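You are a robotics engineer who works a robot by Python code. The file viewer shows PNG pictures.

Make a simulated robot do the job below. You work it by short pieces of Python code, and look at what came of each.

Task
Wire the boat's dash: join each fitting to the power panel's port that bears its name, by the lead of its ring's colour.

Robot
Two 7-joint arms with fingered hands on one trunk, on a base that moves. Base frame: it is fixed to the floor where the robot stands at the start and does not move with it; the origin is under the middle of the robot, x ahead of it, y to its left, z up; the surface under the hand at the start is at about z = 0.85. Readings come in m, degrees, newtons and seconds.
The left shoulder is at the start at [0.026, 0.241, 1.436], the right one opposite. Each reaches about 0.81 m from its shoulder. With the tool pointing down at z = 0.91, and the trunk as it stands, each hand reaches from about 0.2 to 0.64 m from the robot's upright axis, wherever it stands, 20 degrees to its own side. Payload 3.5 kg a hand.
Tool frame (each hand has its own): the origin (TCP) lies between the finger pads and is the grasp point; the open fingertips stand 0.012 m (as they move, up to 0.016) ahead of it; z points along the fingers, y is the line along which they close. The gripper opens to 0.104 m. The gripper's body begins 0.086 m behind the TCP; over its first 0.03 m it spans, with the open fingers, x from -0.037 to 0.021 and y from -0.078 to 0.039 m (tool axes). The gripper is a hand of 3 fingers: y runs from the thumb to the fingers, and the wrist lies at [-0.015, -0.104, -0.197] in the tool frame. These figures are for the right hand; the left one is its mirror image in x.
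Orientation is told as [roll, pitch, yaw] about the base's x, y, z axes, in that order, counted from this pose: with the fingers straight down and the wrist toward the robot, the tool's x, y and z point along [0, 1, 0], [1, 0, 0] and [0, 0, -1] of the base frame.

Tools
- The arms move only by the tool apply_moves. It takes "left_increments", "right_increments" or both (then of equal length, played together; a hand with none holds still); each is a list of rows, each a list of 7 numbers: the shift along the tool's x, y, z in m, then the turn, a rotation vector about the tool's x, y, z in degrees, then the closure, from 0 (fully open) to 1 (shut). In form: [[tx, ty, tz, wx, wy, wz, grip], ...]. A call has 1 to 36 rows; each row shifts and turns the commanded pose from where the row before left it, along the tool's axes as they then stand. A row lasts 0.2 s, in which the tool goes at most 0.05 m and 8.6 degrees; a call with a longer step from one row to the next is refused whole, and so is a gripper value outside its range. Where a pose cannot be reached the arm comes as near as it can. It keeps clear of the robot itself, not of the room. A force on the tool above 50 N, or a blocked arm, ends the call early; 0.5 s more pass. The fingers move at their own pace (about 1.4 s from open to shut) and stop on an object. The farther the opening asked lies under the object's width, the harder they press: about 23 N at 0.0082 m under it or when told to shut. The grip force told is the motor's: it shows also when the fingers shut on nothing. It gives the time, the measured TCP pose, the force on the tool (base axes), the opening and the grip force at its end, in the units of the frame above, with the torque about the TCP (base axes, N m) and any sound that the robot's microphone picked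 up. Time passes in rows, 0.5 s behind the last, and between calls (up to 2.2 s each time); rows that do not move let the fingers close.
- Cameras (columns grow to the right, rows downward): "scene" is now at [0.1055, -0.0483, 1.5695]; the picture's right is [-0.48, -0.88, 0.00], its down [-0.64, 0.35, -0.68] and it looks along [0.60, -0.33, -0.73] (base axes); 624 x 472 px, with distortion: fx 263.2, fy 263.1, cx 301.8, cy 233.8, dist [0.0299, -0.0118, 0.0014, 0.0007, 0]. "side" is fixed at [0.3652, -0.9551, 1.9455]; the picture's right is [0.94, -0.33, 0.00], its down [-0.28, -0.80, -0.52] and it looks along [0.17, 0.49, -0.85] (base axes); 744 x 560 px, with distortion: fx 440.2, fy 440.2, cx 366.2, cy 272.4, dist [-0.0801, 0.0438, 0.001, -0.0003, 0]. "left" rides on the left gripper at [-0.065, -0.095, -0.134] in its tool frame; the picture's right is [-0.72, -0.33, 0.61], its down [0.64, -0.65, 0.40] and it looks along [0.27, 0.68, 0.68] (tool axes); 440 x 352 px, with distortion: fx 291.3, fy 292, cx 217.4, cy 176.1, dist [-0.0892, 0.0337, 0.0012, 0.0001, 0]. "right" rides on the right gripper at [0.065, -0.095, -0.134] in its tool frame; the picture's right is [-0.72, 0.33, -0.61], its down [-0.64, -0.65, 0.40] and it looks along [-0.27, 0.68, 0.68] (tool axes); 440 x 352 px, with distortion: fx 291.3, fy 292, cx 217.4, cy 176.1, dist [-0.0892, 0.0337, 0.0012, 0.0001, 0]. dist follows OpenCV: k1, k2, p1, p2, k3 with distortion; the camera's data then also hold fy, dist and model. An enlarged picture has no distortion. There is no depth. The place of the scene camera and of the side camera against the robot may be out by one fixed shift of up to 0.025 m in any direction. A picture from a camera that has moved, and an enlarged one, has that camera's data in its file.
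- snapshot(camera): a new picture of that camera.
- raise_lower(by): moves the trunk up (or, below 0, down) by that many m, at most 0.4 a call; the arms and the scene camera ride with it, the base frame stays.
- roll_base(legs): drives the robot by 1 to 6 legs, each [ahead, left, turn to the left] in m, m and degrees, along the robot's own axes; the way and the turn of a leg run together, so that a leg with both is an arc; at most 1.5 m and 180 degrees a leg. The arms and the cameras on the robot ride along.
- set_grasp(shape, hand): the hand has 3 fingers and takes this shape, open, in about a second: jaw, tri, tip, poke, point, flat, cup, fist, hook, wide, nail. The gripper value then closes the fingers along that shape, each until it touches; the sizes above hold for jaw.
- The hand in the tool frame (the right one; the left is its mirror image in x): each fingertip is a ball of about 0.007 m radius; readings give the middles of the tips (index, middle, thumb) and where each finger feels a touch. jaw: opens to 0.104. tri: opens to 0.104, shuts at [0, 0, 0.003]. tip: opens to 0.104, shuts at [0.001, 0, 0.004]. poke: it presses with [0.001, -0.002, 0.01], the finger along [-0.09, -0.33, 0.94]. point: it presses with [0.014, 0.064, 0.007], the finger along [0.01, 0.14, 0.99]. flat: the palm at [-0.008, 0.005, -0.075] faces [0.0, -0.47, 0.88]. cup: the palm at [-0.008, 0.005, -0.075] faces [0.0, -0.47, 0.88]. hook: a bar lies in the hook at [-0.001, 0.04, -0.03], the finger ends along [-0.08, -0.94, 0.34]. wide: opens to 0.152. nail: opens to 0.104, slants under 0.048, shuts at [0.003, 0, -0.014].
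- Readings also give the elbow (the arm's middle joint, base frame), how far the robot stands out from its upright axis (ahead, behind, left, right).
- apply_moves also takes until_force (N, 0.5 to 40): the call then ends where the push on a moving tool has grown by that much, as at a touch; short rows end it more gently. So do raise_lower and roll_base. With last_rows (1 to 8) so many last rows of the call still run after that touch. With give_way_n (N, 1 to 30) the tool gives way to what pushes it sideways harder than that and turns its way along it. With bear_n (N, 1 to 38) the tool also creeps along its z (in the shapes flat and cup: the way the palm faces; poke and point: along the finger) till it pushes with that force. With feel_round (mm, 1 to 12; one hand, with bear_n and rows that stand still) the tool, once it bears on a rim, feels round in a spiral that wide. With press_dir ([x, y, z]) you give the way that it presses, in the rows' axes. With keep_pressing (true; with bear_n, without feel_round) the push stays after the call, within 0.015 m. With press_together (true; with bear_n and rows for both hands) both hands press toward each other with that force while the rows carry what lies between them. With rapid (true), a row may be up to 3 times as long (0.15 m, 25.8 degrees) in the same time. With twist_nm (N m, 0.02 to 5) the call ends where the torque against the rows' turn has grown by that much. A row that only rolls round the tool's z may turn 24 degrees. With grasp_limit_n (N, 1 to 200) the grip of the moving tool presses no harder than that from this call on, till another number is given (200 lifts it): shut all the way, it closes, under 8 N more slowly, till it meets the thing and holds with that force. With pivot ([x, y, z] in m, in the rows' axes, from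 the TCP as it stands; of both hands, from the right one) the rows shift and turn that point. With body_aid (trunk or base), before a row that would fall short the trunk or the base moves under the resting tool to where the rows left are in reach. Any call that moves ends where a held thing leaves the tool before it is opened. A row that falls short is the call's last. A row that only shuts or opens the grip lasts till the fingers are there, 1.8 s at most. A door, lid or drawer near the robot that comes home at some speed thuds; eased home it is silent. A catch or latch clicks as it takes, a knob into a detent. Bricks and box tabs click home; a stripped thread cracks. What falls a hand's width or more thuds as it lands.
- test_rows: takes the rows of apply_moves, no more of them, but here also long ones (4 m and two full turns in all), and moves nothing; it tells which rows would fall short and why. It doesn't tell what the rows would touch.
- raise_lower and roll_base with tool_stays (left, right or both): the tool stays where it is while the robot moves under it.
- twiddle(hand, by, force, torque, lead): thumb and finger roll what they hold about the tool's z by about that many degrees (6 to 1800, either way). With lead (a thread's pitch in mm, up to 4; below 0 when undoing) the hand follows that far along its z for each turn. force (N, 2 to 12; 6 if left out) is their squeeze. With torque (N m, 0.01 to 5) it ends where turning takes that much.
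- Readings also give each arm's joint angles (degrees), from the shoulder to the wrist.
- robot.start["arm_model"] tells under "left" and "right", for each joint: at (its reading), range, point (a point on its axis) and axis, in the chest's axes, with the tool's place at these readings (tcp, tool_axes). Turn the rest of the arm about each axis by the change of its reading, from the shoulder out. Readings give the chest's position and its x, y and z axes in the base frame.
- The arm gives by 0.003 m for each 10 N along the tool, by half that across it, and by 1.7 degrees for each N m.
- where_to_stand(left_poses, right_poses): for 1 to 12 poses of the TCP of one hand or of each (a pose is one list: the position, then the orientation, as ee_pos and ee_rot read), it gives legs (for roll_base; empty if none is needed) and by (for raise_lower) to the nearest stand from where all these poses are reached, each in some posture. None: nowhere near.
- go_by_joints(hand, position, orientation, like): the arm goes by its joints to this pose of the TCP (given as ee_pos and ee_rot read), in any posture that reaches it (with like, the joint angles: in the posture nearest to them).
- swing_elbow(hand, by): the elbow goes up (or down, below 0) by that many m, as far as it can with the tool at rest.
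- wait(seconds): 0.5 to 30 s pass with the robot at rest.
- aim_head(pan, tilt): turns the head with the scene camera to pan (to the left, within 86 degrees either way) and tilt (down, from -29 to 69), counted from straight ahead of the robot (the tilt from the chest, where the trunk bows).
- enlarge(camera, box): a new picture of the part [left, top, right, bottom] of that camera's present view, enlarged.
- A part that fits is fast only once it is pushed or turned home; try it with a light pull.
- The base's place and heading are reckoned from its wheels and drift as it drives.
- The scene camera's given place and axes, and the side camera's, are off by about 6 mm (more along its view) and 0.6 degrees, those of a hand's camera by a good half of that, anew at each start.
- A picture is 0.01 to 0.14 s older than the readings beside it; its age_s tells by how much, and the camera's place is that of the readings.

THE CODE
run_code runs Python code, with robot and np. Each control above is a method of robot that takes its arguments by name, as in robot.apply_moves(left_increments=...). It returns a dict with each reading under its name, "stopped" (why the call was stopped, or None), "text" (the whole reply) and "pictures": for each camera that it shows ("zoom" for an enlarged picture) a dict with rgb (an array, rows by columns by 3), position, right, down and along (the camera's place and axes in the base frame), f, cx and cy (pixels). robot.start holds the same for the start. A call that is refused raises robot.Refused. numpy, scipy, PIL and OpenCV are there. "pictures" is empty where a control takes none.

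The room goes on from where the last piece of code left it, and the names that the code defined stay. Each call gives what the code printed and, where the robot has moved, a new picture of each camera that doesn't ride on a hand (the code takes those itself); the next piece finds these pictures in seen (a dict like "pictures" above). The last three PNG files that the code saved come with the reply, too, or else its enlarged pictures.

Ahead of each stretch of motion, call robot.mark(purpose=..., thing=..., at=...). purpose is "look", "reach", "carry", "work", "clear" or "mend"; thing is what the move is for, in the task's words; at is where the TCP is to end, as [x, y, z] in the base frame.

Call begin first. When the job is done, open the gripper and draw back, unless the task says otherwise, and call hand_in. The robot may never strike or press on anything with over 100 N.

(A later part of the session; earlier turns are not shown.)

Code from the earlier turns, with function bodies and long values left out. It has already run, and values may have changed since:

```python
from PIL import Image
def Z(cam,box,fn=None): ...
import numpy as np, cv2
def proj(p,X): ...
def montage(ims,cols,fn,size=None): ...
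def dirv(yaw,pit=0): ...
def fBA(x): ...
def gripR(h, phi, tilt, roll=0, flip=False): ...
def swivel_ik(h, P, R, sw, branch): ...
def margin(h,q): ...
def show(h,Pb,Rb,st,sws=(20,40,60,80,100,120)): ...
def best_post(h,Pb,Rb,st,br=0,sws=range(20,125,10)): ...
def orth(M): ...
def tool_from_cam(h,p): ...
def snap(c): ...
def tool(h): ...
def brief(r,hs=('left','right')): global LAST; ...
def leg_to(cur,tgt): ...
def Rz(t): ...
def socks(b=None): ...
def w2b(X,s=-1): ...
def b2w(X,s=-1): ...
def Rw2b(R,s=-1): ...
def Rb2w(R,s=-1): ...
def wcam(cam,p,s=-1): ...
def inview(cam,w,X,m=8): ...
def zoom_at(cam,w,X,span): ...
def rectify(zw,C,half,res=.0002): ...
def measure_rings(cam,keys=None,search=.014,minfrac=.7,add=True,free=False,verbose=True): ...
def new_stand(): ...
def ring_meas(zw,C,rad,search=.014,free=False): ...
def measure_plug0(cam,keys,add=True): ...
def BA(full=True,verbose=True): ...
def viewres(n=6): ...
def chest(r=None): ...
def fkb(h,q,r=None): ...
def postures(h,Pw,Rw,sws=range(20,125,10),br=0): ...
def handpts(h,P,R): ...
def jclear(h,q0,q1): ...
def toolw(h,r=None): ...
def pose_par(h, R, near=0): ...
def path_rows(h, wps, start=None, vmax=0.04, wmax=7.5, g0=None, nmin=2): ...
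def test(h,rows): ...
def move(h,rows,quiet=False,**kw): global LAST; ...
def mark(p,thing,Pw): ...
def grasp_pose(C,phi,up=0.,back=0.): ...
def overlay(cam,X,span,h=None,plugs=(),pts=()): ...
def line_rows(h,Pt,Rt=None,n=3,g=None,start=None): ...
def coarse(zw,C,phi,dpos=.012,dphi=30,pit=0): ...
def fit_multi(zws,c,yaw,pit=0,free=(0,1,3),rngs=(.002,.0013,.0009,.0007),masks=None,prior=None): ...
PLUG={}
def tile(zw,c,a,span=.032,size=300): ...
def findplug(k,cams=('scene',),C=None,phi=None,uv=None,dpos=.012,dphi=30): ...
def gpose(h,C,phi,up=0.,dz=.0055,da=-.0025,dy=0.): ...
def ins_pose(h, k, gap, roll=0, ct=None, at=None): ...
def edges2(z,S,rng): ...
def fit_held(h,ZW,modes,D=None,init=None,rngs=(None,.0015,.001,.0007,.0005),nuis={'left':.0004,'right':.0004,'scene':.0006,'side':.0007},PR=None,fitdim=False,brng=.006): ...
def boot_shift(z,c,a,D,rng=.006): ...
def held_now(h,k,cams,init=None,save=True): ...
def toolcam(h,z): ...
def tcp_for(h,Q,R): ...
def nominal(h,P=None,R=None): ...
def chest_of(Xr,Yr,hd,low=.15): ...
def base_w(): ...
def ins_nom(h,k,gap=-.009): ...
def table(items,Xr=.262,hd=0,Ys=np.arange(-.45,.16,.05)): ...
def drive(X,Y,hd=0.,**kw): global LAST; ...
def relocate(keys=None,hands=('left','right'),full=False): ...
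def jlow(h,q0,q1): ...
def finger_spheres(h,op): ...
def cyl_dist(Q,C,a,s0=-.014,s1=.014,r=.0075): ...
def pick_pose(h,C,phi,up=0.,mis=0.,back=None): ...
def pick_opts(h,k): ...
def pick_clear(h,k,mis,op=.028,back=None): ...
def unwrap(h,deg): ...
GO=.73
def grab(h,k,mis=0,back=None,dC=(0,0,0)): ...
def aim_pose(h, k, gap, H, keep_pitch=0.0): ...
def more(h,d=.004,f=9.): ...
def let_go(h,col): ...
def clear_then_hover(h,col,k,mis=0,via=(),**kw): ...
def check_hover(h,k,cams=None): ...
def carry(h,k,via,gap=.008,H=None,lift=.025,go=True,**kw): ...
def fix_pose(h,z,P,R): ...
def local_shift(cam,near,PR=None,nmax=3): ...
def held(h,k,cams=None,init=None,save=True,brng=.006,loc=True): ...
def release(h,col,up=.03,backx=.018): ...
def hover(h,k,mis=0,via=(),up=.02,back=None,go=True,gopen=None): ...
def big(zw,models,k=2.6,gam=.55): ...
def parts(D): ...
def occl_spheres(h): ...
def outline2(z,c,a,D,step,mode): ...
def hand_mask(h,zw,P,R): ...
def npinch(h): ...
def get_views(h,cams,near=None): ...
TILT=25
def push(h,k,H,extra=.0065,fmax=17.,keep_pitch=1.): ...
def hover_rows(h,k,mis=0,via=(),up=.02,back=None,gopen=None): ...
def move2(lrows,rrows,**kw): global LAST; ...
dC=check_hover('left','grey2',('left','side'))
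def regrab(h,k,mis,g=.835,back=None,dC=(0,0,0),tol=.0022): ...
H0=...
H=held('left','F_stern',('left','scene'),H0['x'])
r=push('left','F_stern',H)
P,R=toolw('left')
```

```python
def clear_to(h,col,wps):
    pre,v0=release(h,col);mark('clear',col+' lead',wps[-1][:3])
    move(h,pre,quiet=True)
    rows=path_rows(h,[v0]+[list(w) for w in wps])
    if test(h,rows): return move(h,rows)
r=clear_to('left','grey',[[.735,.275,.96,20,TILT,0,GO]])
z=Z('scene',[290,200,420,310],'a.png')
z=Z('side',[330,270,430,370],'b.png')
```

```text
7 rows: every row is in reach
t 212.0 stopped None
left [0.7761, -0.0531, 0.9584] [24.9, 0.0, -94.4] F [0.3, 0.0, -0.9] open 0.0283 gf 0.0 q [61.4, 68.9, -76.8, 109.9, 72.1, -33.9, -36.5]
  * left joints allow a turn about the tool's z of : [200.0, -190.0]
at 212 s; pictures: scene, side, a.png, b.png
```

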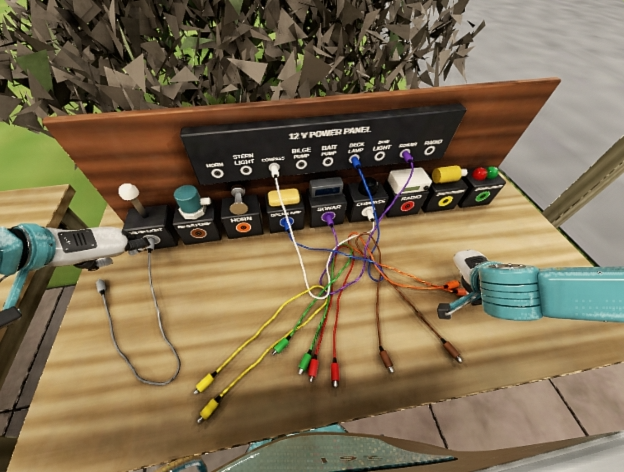

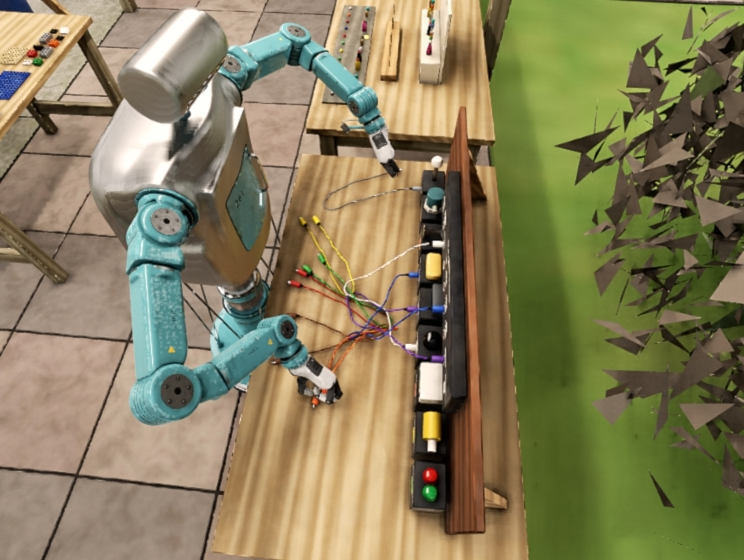

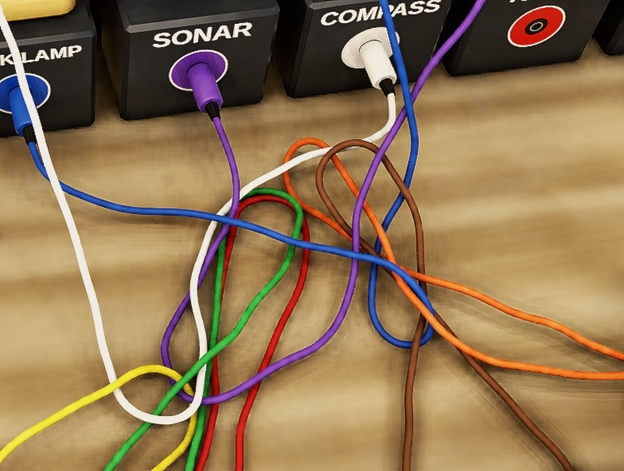

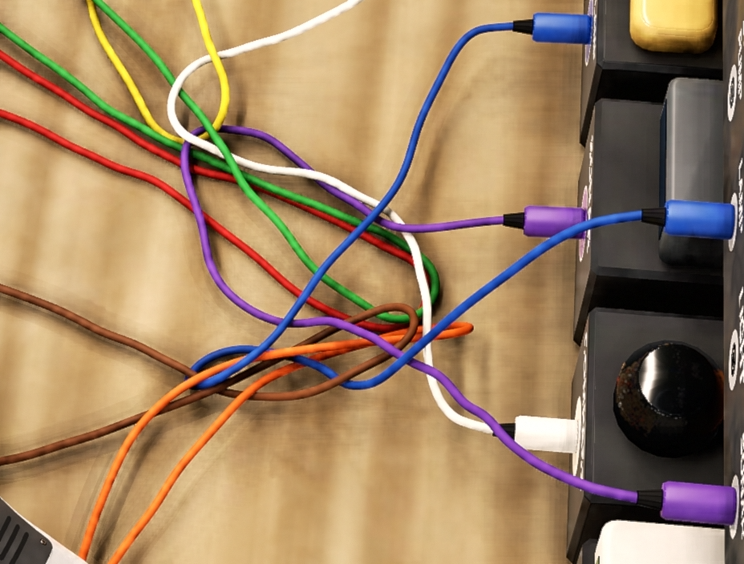

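```python
z=Z('scene',[296,268,348,312],'a.png')
z=Z('side',[338,274,378,304],'b.png')
z=Z('scene',[335,222,400,292],'c.png')
```

```text
at 212 s; pictures: a.png, b.png, c.png
```

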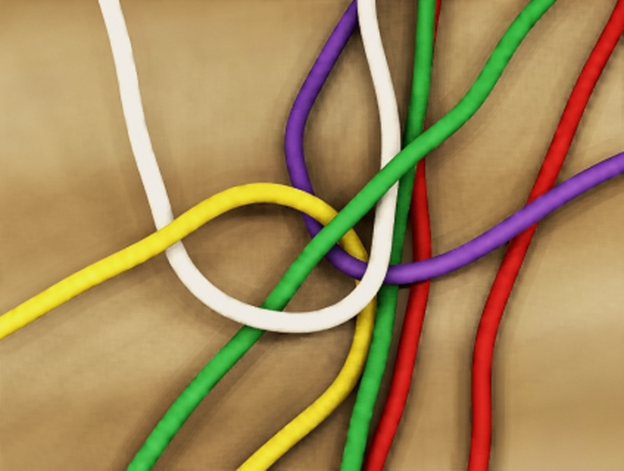

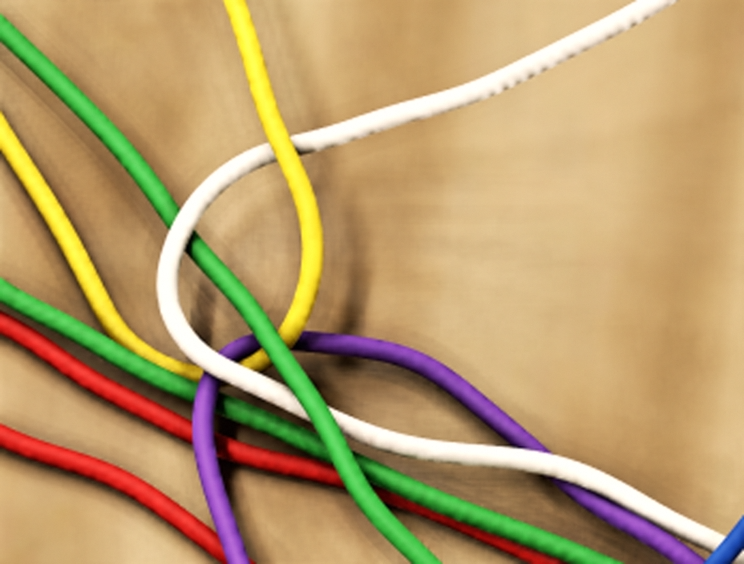

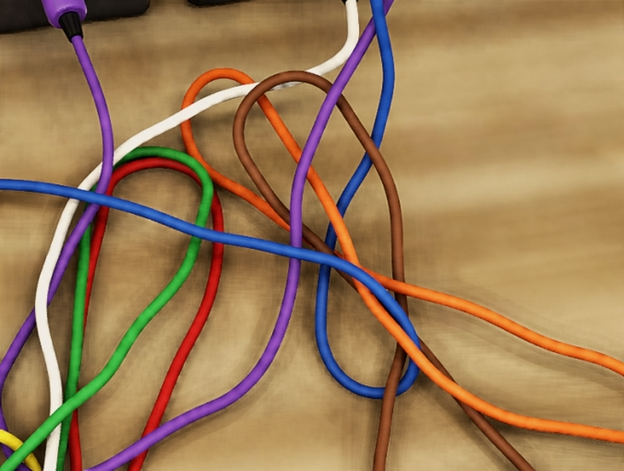

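```python
z=Z('side',[348,305,402,346],'a.png')
p=snap('right');Image.fromarray(p['rgb']).resize((1100,880),Image.BICUBIC).save('b.png')
p=snap('left');Image.fromarray(p['rgb']).resize((1100,880),Image.BICUBIC).save('c.png')
```

```text
at 212 s; pictures: a.png, b.png, c.png
```

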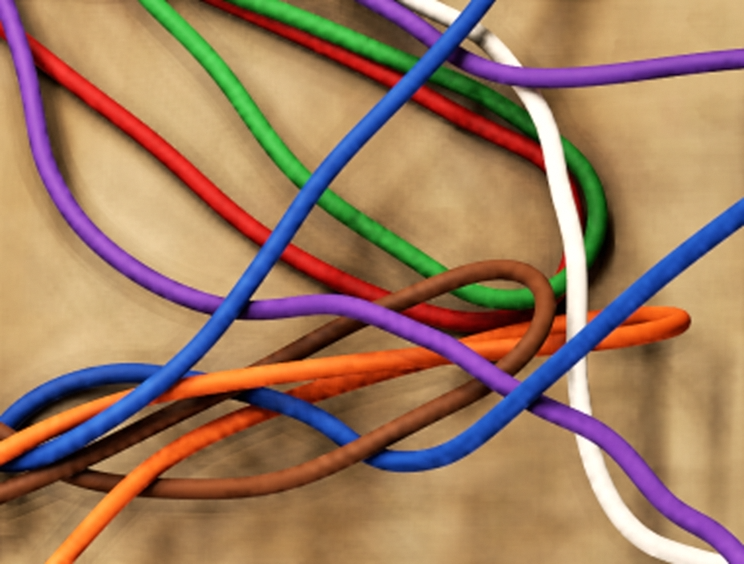

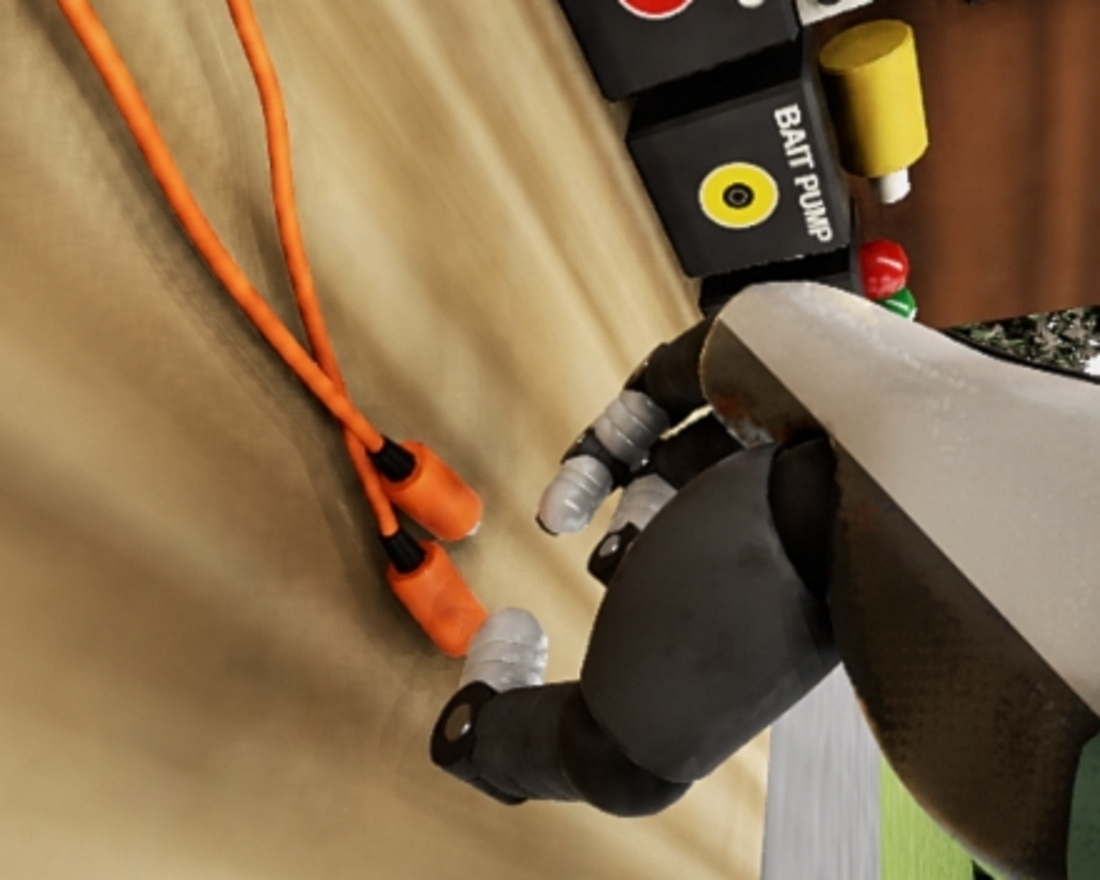

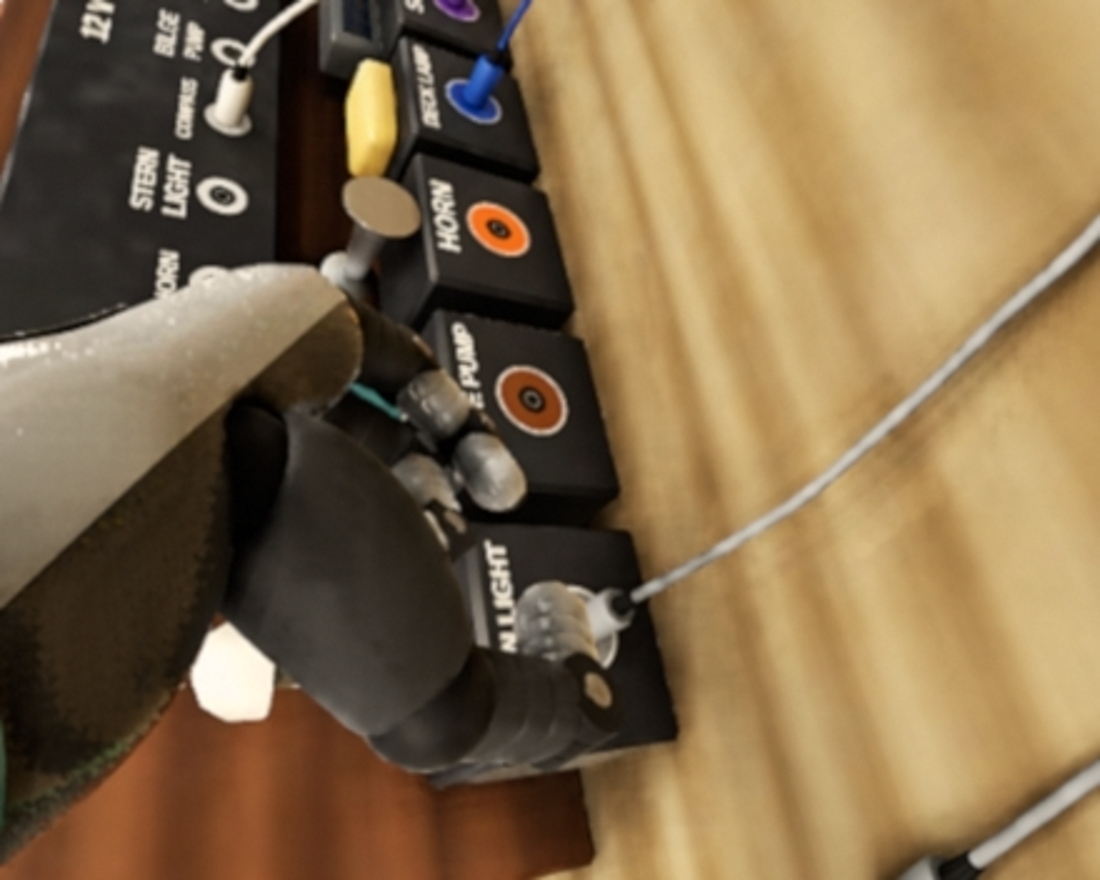

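```python
ims=[]
for k in ('orange1','orange2'):
    old=PLUG[k];o,i=findplug(k,('right','side'),dpos=.005,dphi=8);ims+=i;print('old',old[0],np.degrees(old[1]));PLUG[k]=old if k=='orange2' else PLUG[k]
montage(ims,2,'a.png')
for back in (-.010,-.008): print(back,[(mis,pick_clear('right','orange1',mis,.026,back)) for mis in (-20,-10,0,10)])
P,R=toolw('right');print(P,pose_par('right',R,np.radians(-80)),pick_pose('right',*PLUG['orange1'],0.02,0,-.010)[0])
```

```text
orange1 right [ 0.5899 -0.417   0.8574] -103.1 score 0.78 err 0.13
orange1 side [ 0.5893 -0.4171  0.8574] -102.8 score 0.84 err 0.17
old [ 0.5935 -0.4199  0.8574] -102.92412864821227
orange2 right [ 0.6109 -0.4015  0.8574] -86.6 score 0.78 err 0.19
orange2 side [ 0.6051 -0.4045  0.8574] -89.3 score 0.37 err 0.26
old [ 0.6137 -0.4018  0.8574] -87.17171213916423
-0.01 [(-20, (12.5, 'orange2')), (-10, (9.6, 'orange2')), (0, (6.0, 'orange2')), (10, (0.6, 'orange2'))]
-0.008 [(-20, (10.5, 'orange2')), (-10, (7.6, 'orange2')), (0, (4.2, 'orange2')), (10, (-1.0, 'orange2'))]
[ 0.5945 -0.4235  0.8739] [-1.7979 25.0729 -0.0689] [ 0.5888 -0.4257  0.866 ]
at 212 s; pictures: a.png
```

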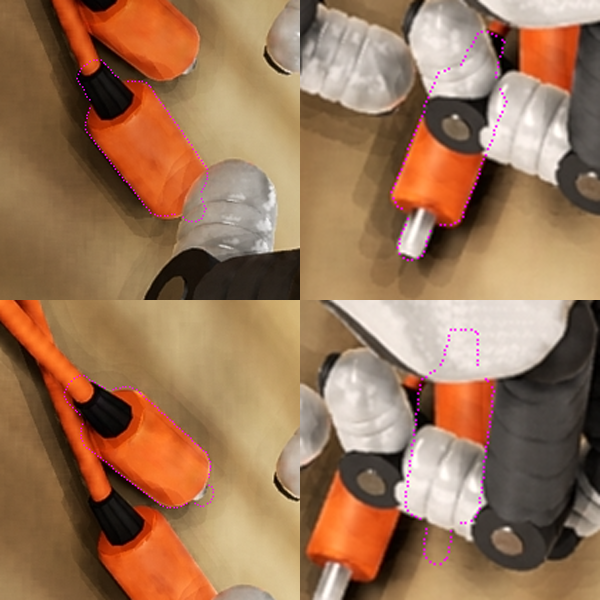

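```python
PLUG['orange1']=(np.array([.5896,-.4170,.8574]),np.radians(-103));PLUG['orange2']=(np.array([.6095,-.402,.8574]),np.radians(-87))
h='right';C,ph=PLUG['orange1'];mis=-5;bk=-.008
print(pick_clear(h,'orange1',mis,.026,bk))
G,Rg=pick_pose(h,C+[-.001,0,0],ph,0,mis,bk);mark('reach','orange lead',G)
rows=line_rows(h,G+[0,0,.004],Rg,3)+line_rows(h,G-[0,0,.005],Rg,4,start=(G+[0,0,.004],Rg))
r=move(h,rows,quiet=True,until_force=2.5);P,R=toolw(h);dz=P[2]-G[2]
print('touch',r.get(h+'_touch'),'dz',round(dz*1000,1),'err',np.round((P-G)[:2]*1000,1),bool(r['stopped']))
if dz<.0025:
    r=move(h,[[0,0,0,0,0,0,1.]],grasp_limit_n=8.)
    Image.fromarray(overlay('right',C,.12,'right')).save('a.png')
```

```text
(5.6, 'orange2')
touch [[0.0063, 0.0156, -0.006], None, None] dz 0.6 err [ 0.5 -1. ] True
t 215.8 stopped None
right [0.3453, -0.6328, 0.8458] [-25.2, -0.1, -42.2] F [-0.6, -0.3, 0.8] open 0.011 gf 3.4 q [51.3, 72.2, -98.3, 121.1, 6.8, -79.2, 88.0]
  * left_mean force : [-0.12, 0.03, -0.06]
  * right_mean force : [0.01, 0.18, 0.92]
  * right_touch : [[0.004, 0.007, -0.0132], None, [0.0041, -0.0075, -0.014]]
  * right joints allow a turn about the tool's z of : [90.0, -250.0]
at 216 s; pictures: scene, side, a.png
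```

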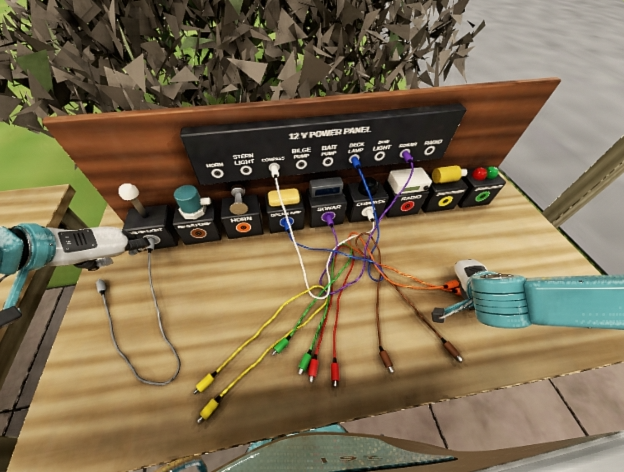

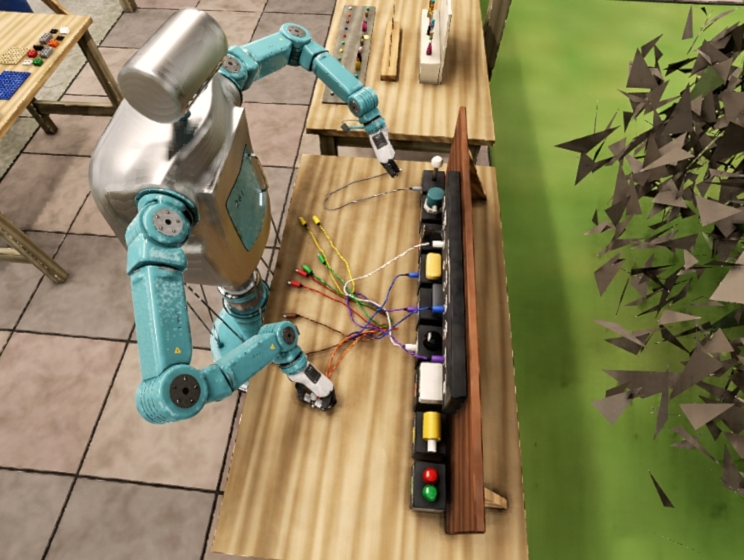

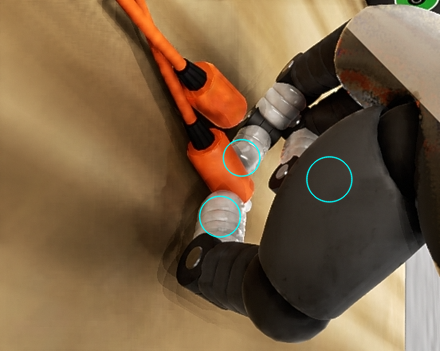

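```python
h='right';P,R=toolw(h);a=dirv(np.radians(-108));T=P+a*.034+np.array([-.016,0,0])
mark('carry','orange lead',T)
rows=path_rows(h,[[*((P+T)/2+[0,0,.003]),-110,TILT,0,1],[*(T+[0,0,.0008]),-112,TILT,0,1]],vmax=.015)
if test(h,rows): r=move(h,rows)
Image.fromarray(overlay('right',T,.16,'right')).save('b.png')
H0=held(h,None,init=np.array([-.008,0,0,0,0]))
```

```text
5 rows: every row is in reach
t 217.1 stopped None
right [0.3081, -0.6511, 0.8474] [-24.8, -0.1, -46.6] F [-0.8, 0.4, 0.0] open 0.0106 gf 3.7 q [48.9, 77.8, -98.4, 122.1, 5.9, -76.9, 91.7]
  * right_touch : [[0.0033, 0.0054, -0.0132], None, [0.0046, -0.0079, -0.0142]]
  * right joints allow a turn about the tool's z of : [90.0, -250.0]
held: along,y,up mm [-8.1  0.6 -1.8] yaw,pitch [-1.6  1.4] sd [0.5 0.4] tip sd y,z 0.42 0.44 nuis [-0.2 -0.3]
at 218 s; pictures: scene, side, b.png, a.png
```

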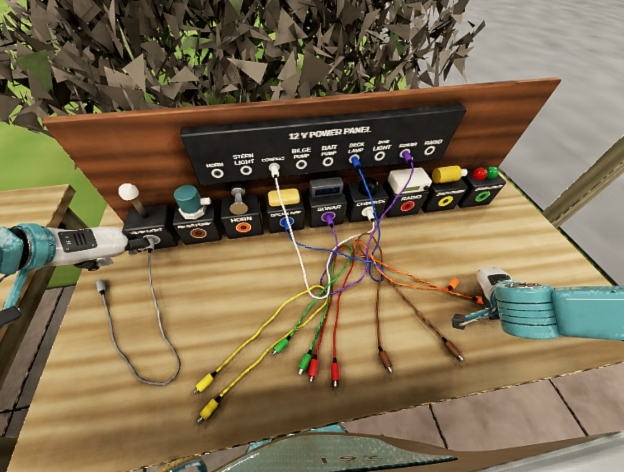

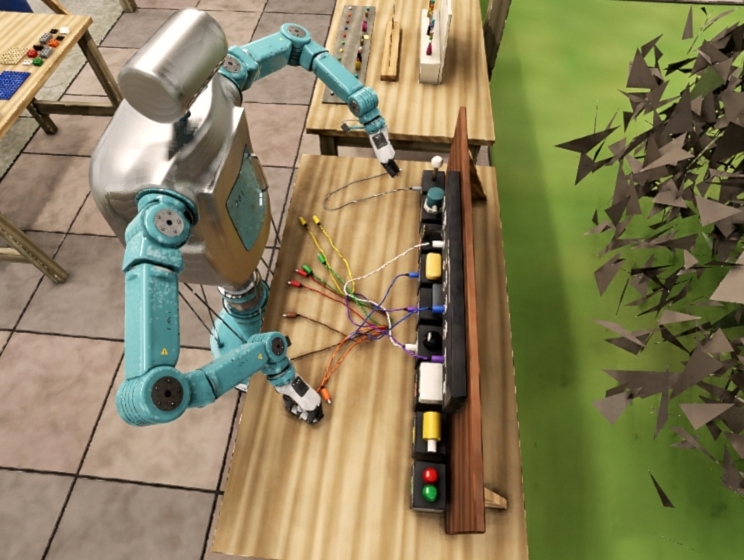

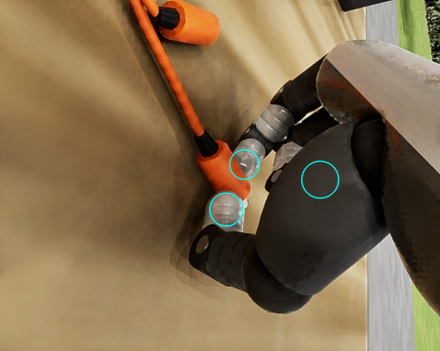

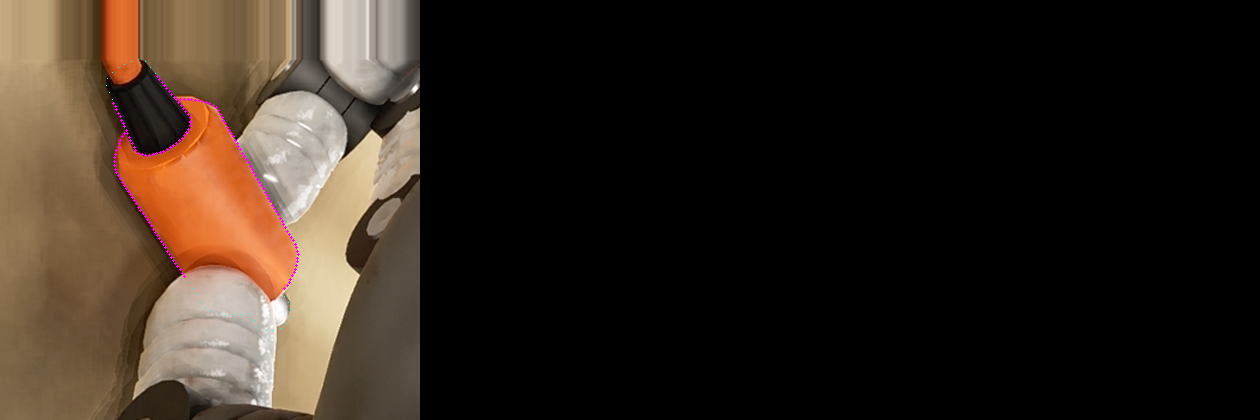

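```python
h='right';c=H0['c'].copy();c[2]=.8574;ph=np.arctan2(H0['a'][1],H0['a'][0]);PLUG['orange1']=(c,ph)
G,Rg=pick_pose(h,c,ph,0.004,0);mark('reach','orange lead',G)
rows=[[0,0,0,0,0,0,.745]]+line_rows(h,G,Rg,3,g=.745)
r=move(h,rows,grasp_limit_n=200.)
o,ims=findplug('orange1',('right','side'),dpos=.008,dphi=15);o2,i2=findplug('orange2',('scene','side'),uv=(453,284),phi=-70);montage(ims+i2,2,'a.png');print(c,np.degrees(ph))
```

```text
t 219.6 stopped None
right [0.3197, -0.6395, 0.8504] [-25.0, 0.0, -48.2] F [-0.6, 0.6, -0.2] open 0.0259 gf 0.1 q [49.4, 74.9, -97.2, 122.6, 8.1, -81.2, 91.9]
  * right joints allow a turn about the tool's z of : [90.0, -250.0]
orange1 right [ 0.5702 -0.4471  0.8574] -111.3 score 0.87 err 0.11
orange1 side [ 0.5728 -0.4461  0.8574] -110.6 score 0.63 err 0.37
orange2 scene [ 0.6105 -0.403   0.8574] -64.7 score 0.93 err 0.1
orange2 side [ 0.6096 -0.4018  0.8574] -63.9 score 0.68 err 0.14
[ 0.5636 -0.4501  0.8574] -113.65087579207311
at 220 s; pictures: scene, side, a.png
```

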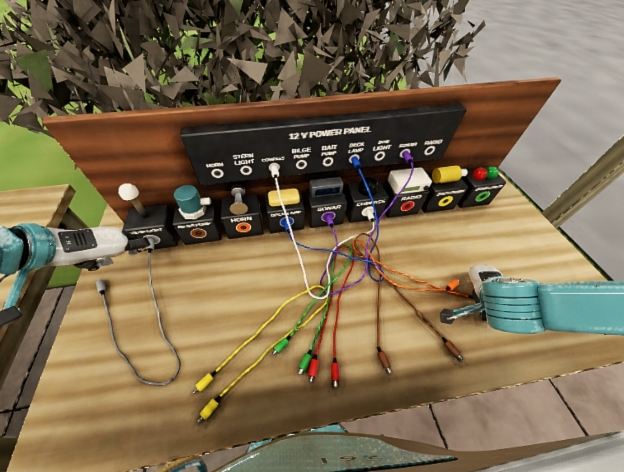

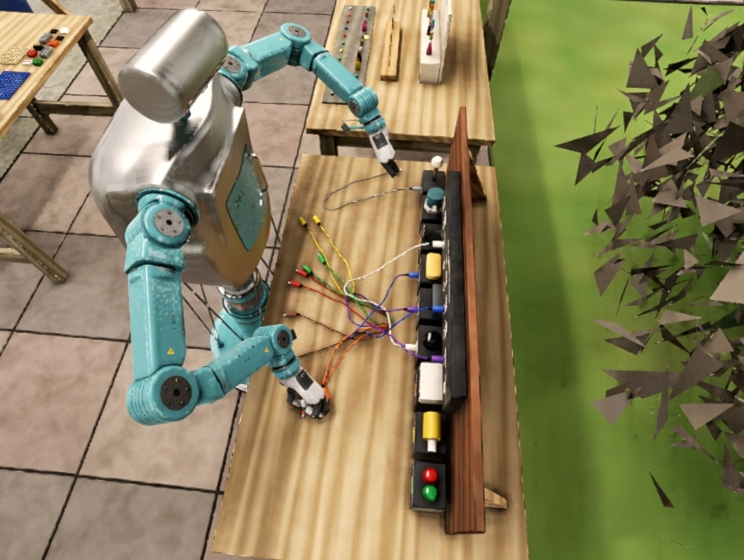

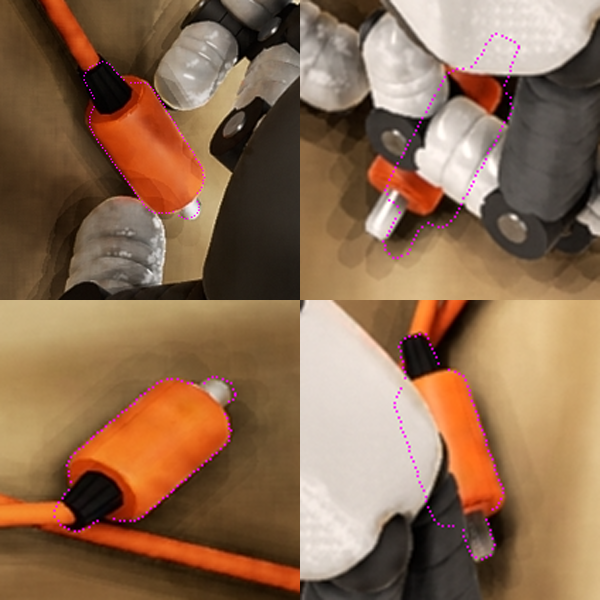

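```python
h='right';print(pick_clear(h,'orange1',0))
C,ph=PLUG['orange1'];n=dirv(ph+np.pi/2)
r=regrab(h,'orange1',0,g=.75,dC=-.002*n)
if r: H0=held(h,None);print(np.round(H0['x'],4))
```

```text
(21.8, 'orange2')
touch [[0.0057, 0.0169, -0.0062], None, None] dz 0.9 err [-1.2 -0.7] True 0.0267
t 223.2 stopped None
right [0.3221, -0.6382, 0.8472] [-25.0, 0.1, -46.6] F [0.6, -0.3, 3.0] open 0.0092 gf 20.9 q [49.1, 74.6, -97.3, 121.9, 7.3, -79.9, 91.0]
  * right_touch : [[0.0031, 0.006, -0.0118], None, [0.0031, -0.0077, -0.0148]]
  * right joints allow a turn about the tool's z of : [90.0, -250.0]
held: along,y,up mm [ 2.2  0.4 -0.5] yaw,pitch [-3.3  4.1] sd [0.8 0.7] tip sd y,z 0.66 0.66 nuis [0. 0.]
[ 0.0022  0.0004 -0.0005 -0.0576  0.072   0.      0.    ]
at 223 s; pictures: scene, side, a.png
```

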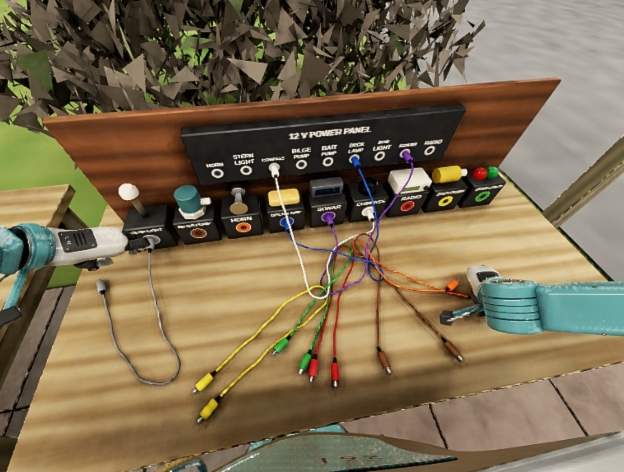

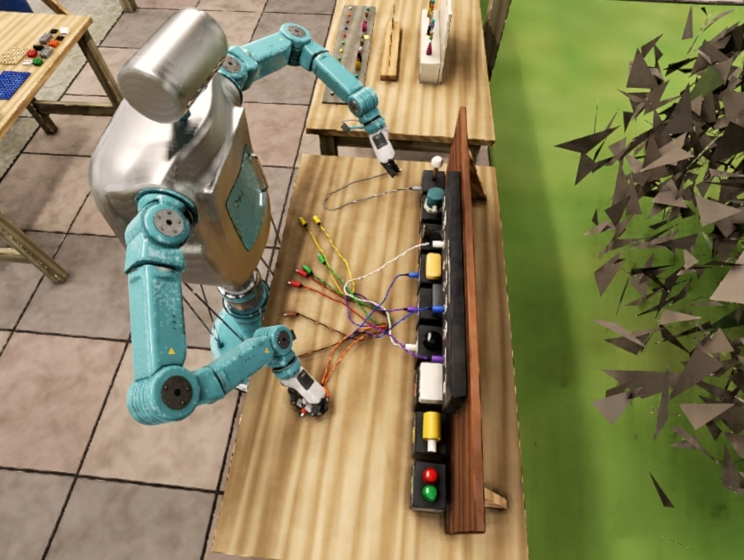

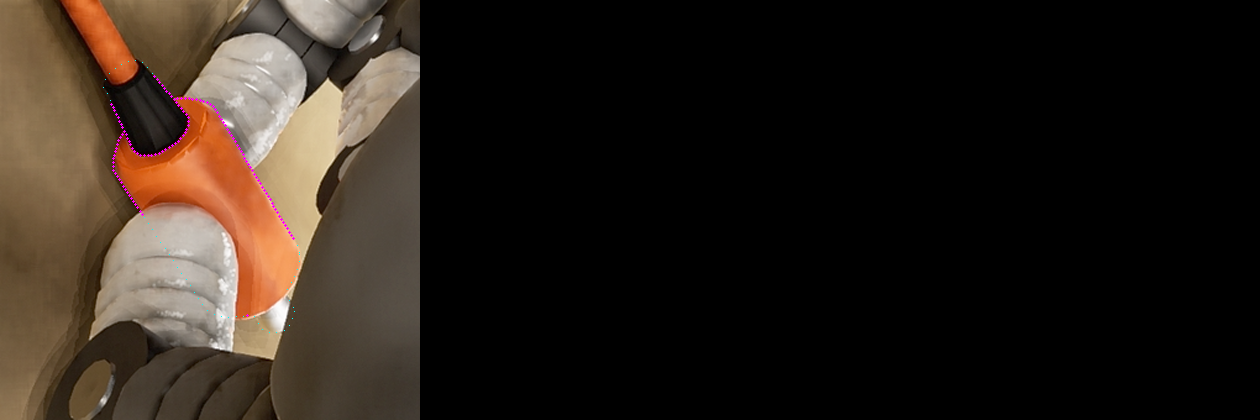

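```python
h='right';P,R=toolw(h);a=H0['a'].copy();a[2]=0;a/=np.linalg.norm(a)
rows=[[0,0,0,0,0,0,.81]]+line_rows(h,P-a*.0065+[0,0,.0002],R,2,g=.81)
r=move(h,rows,quiet=True)
r=move(h,[[0,0,0,0,0,0,1.]],bear_n=2.,press_dir=[float(v) for v in R.T@[0,0,-1]],grasp_limit_n=200.)
H0=held(h,None);print(np.round(H0['x'],4))
```

```text
t 226.8 stopped None
right [0.3272, -0.6352, 0.8473] [-24.9, 0.0, -46.6] F [-0.2, -0.6, 2.7] open 0.0104 gf 22.3 q [49.1, 73.5, -96.9, 121.8, 7.6, -81.0, 90.9]
  * right_touch : [[0.0019, 0.0068, -0.0115], None, [0.0019, -0.0088, -0.0142]]
  * right joints allow a turn about the tool's z of : [90.0, -250.0]
held: along,y,up mm [5.3 0.2 0.2] yaw,pitch [-1.8  4.1] sd [0.5 0.6] tip sd y,z 0.43 0.48 nuis [0.1 0.1]
[ 0.0053  0.0002  0.0002 -0.0318  0.0718  0.0001  0.0001]
at 227 s; pictures: scene, side, a.png
```

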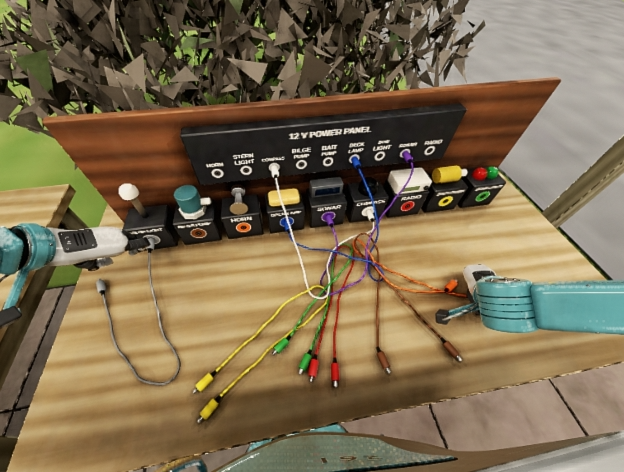

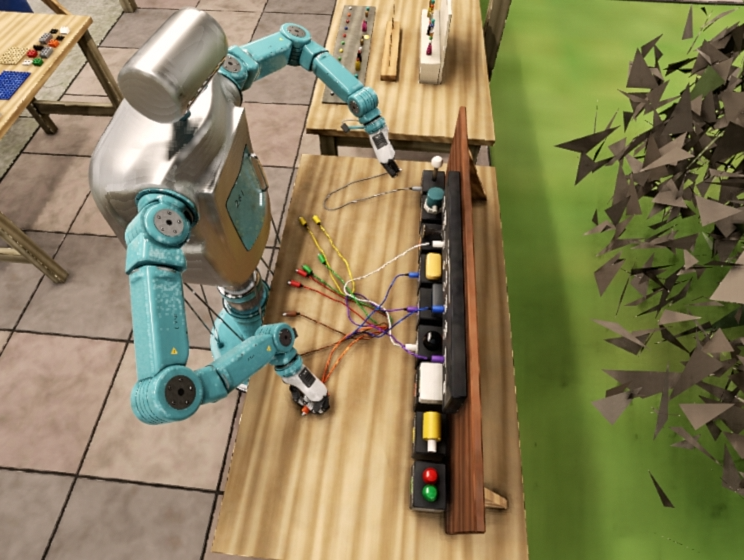

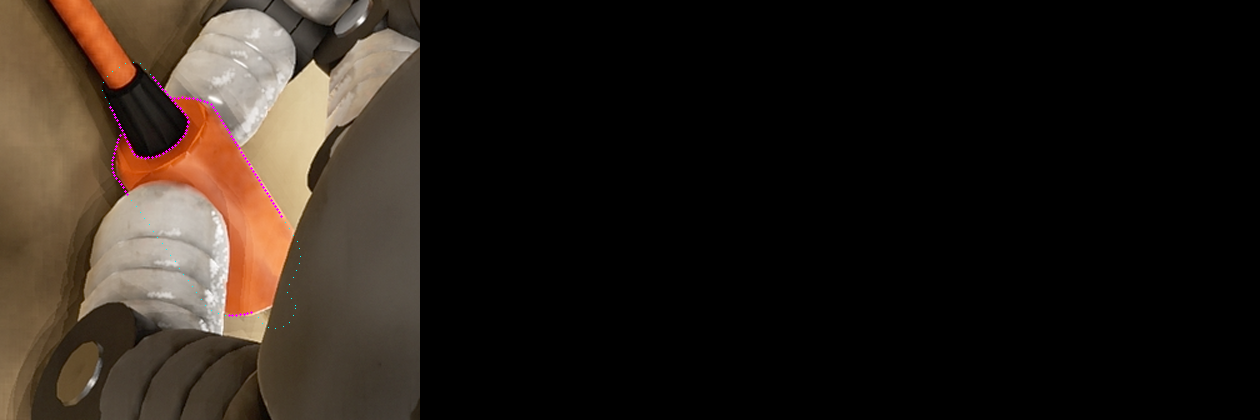

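```python
def cmask(rgb,col):
    hsv=cv2.cvtColor(rgb,cv2.COLOR_RGB2HSV).astype(int);Hh,S,V=hsv[...,0],hsv[...,1],hsv[...,2]
    m={'white':(S<45)&(V>200),'blue':(Hh>103)&(Hh<120)&(S>120),'purple':(Hh>127)&(Hh<150)&(S>90),'green':(Hh>45)&(Hh<80)&(S>110),
       'yellow':(Hh>21)&(Hh<33)&(S>165)&(V>150),'red':((Hh<4)|(Hh>172))&(S>150)&(V>90),'orange':(Hh>=6)&(Hh<15)&(S>175)&(V>165),
       'brown':(Hh>=4)&(Hh<13)&(S>120)&(V<160)&(V>55),'grey':(S<35)&(V>110)&(V<215)}[col]
    return m
def cords3d(cols,lo,hi,step=.003):
    ctr=(np.array(lo)+hi)/2;span=float(np.max(np.array(hi)-lo))*1.25;ZS=[]
    for cam in ('scene','side'):
        w=wcam(cam,snap(cam));z=zoom_at(cam,w,ctr,span);ZS.append((wcam(cam,z),z['rgb']))
    g=np.stack(np.meshgrid(*[np.arange(a,b,step) for a,b in zip(lo,hi)],indexing='ij'),-1).reshape(-1,3);out={}
    UV=[np.round(proj(zw,g)).astype(int) for zw,_ in ZS]
    for col in cols:
        ok=np.ones(len(g),bool)
        for (zw,rgb),uv in zip(ZS,UV):
            m=cv2.dilate(cmask(rgb,col).astype(np.uint8),np.ones((3,3),np.uint8))>0
            ins=(uv[:,0]>=0)&(uv[:,0]<m.shape[1])&(uv[:,1]>=0)&(uv[:,1]<m.shape[0]);o=np.zeros(len(g),bool);o[ins]=m[uv[ins,1],uv[ins,0]];ok&=o
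        out[col]=g[ok]
    return out
def plotcords(D,fn='a.png',extra=()):
    im=np.full((700,1300,3),150,np.uint8);cl=dict(white=(255,255,255),blue=(0,60,255),purple=(150,40,200),green=(0,170,0),yellow=(255,230,0),red=(220,0,0),orange=(255,120,0),brown=(110,55,20),grey=(90,90,90))
    top=lambda p:(int((.35-p[1])*1000),int((.90-p[0])*1000)+100);sd=lambda p:(int(1000+(p[0]-.55)*850),int(400-(p[2]-.85)*1500))
    for y in np.arange(-.6,.31,.1): cv2.line(im,top([.9,y]),top([.4,y]),(130,130,130));cv2.putText(im,'%.1f'%y,top([.38,y+.015]),0,.45,(0,0,0))
    for x in np.arange(.4,.91,.1): cv2.line(im,top([x,.35]),top([x,-.62]),(130,130,130));cv2.putText(im,'%.1f'%x,top([x,.35]),0,.45,(0,0,0))
    for z in np.arange(.85,1.06,.05): cv2.line(im,sd([.55,0,z]),sd([.9,0,z]),(130,130,130));cv2.putText(im,'%.2f'%z,sd([.52,0,z]),0,.45,(0,0,0))
    for x in np.arange(.6,.91,.1): cv2.line(im,sd([x,0,.85]),sd([x,0,1.05]),(130,130,130));cv2.putText(im,'%.1f'%x,sd([x-.01,0,.835]),0,.45,(0,0,0))
    for c,Q in D.items():
        for p in Q: cv2.circle(im,top(p),1,cl[c],-1);cv2.circle(im,sd(p),1,cl[c],-1) if p[0]>.55 else None
    for p in extra: cv2.circle(im,top(p),4,(0,0,0),1);cv2.circle(im,sd(p),4,(0,0,0),1)
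    Image.fromarray(im).save(fn)
D=cords3d(['white','blue','purple'],[.55,-.38,.85],[.85,.02,1.05]);plotcords(D)
```

```text
at 227 s; pictures: a.png
```

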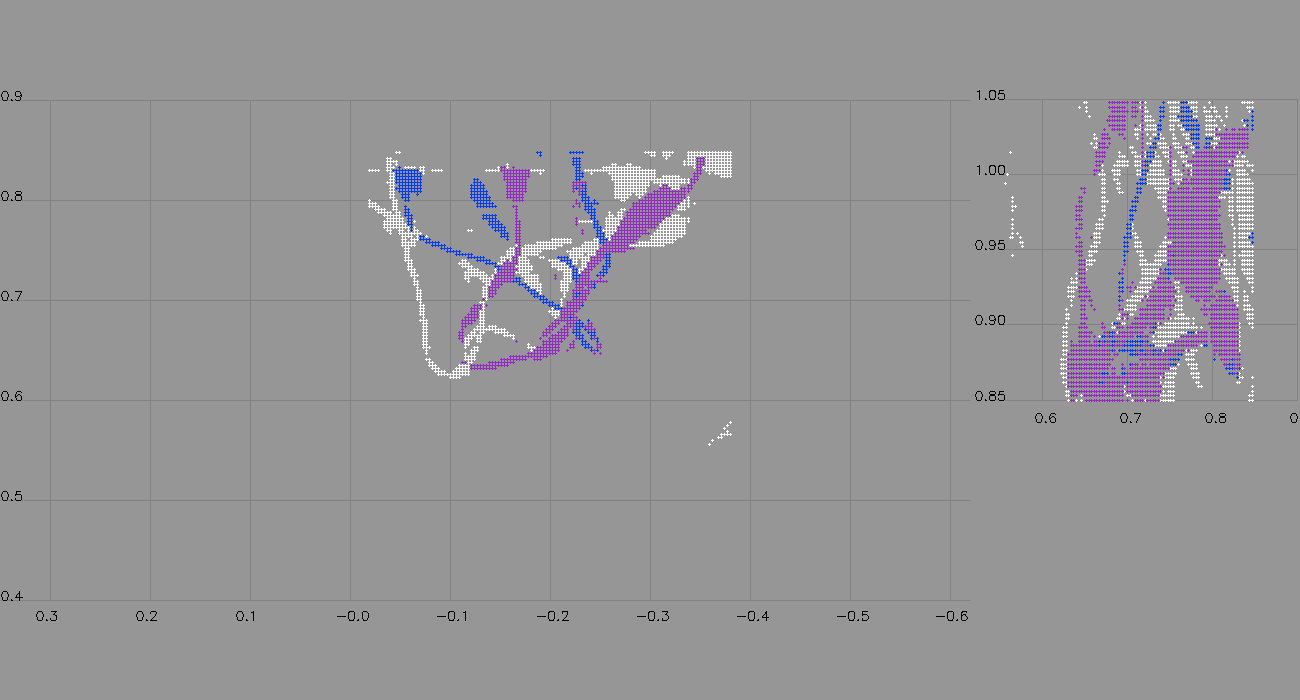

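```python
Q=D['white'];Q=Q[(Q[:,1]>-.085)&(Q[:,1]<-.03)]
for x in np.arange(.63,.85,.02):
    q=Q[abs(Q[:,0]-x)<.003];print(round(x,2),np.unique(np.round(q[:,1],2)),np.unique(np.round(q[:,2],2)))
P,R=ins_nom('right','F_horn');print('cam',P+R@[.065,-.095,-.134],'wrist',P+R@[-.015,-.104,-.197])
```

```text
0.63 [-0.08] [0.86 0.87]
0.65 [-0.08 -0.07] [0.87 0.88]
0.67 [-0.08 -0.07] [0.88 0.89]
0.69 [-0.07] [0.89 0.9  0.91]
0.71 [-0.07] [0.91 0.92]
0.73 [-0.06] [0.93 0.94]
0.75 [-0.06] [0.95 0.96 0.97]
0.77 [-0.07 -0.06 -0.05 -0.04 -0.03] [0.89 0.9  0.95 0.96 0.97 0.98 0.99]
0.79 [-0.05 -0.04 -0.03] [0.97 0.98 0.99 1.  ]
0.81 [-0.04] [1.   1.01 1.02]
0.83 [-0.08 -0.07 -0.06 -0.05 -0.04] [0.88 0.89 0.9  0.91 0.92 0.93 1.02 1.03]
cam [ 0.6994 -0.0433  0.9745] wrist [ 0.7453 -0.0523  1.0654]
at 227 s; pictures: none, as the robot has not moved
```

```python
r=carry('right','F_horn',via=[[.56,-.36,.915,-92,TILT,0,1],[.59,-.20,.96,-55,TILT,0,1],[.66,-.03,.965,-18,TILT,0,1],[.735,.045,.915,-4,TILT,0,1]],H=H0,vmax=.03)
H=held('right','F_horn',('right','scene'),H0['x'])
```

```text
25 rows: right hand would fall short: row 6, 7, 8, 10 (row 6: joint 4 at its end (1 is at the shoulder); short by 0.004 m and 1.0 degrees; another posture of the arm reaches the last pose; with body_aid the robot looks for a place from which the rows are in reach)
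   right shift [0. 0. 0.] []
   scene shift [-0.1 -0.2 -0. ] ['F_horn', 'F_deck', 'F_bilge']
held: along,y,up mm [ 4.6 -0.6  0.1] yaw,pitch [-1.6  3.6] sd [0.5 0.6] tip sd y,z 0.41 0.48 nuis [ 0.7 -0.1 -0.7  1.7]
tip-socket mm [-269.1 -509.3  -32.3] axis deg [-113.7    3.5]
at 227 s; pictures: scene, side, a.png
```

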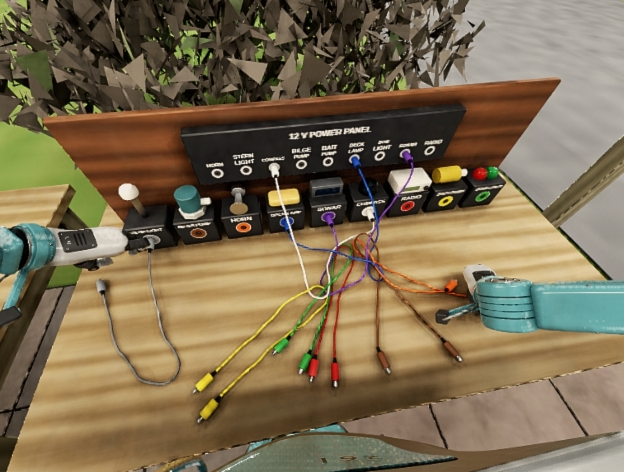

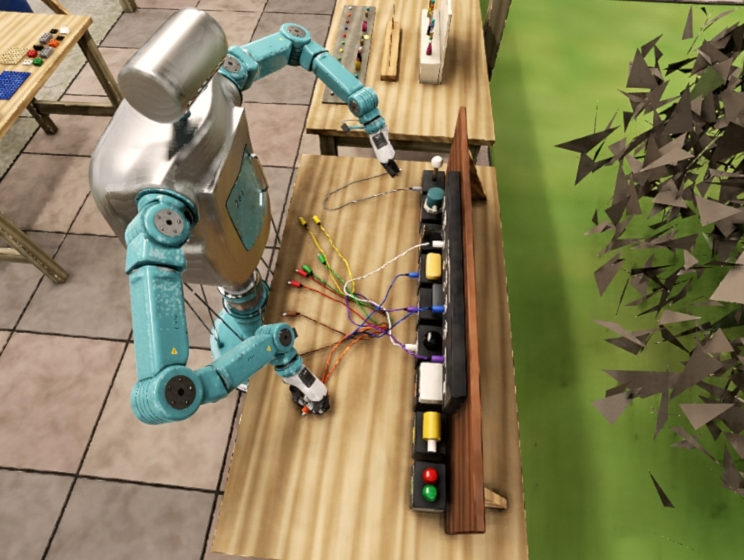

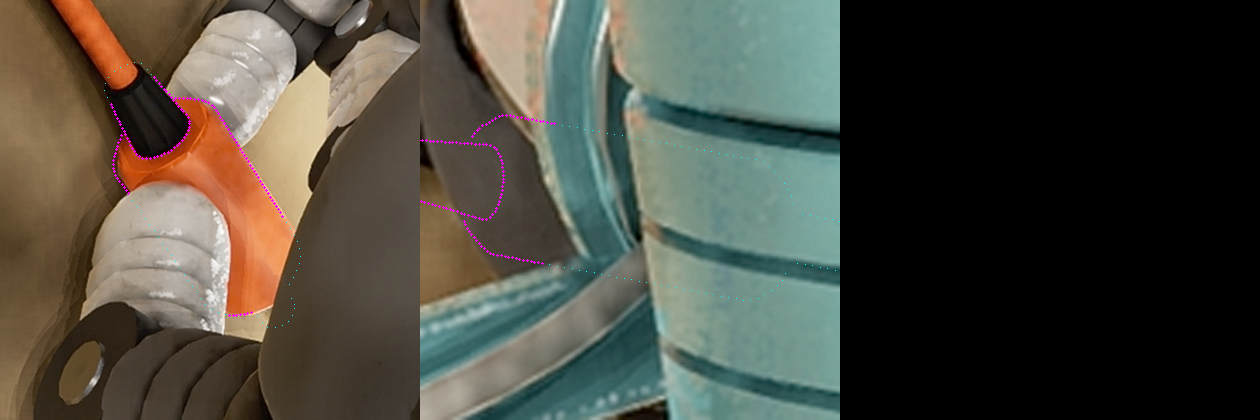

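```python
def wp_margins(h,wps):
    out=[]
    for w in wps:
        ps=postures(h,np.array(w[:3]),gripR(h,np.radians(w[3]),w[4],w[5]),range(20,135,10));out.append(max([p[0] for p in ps] or [-99]))
    return out
V=[[.585,-.38,.905,-92,22,0,1],[.635,-.22,.945,-55,16,0,1],[.675,-.05,.96,-20,18,0,1],[.74,.045,.915,-4,22,0,1]]
print(wp_margins('right',V))
carry('right','F_horn',via=V,H=H0,vmax=.03,go=False)
```

```text
[8, 7, 24, 41]
24 rows: every row is in reach
at 227 s; pictures: scene, side
```

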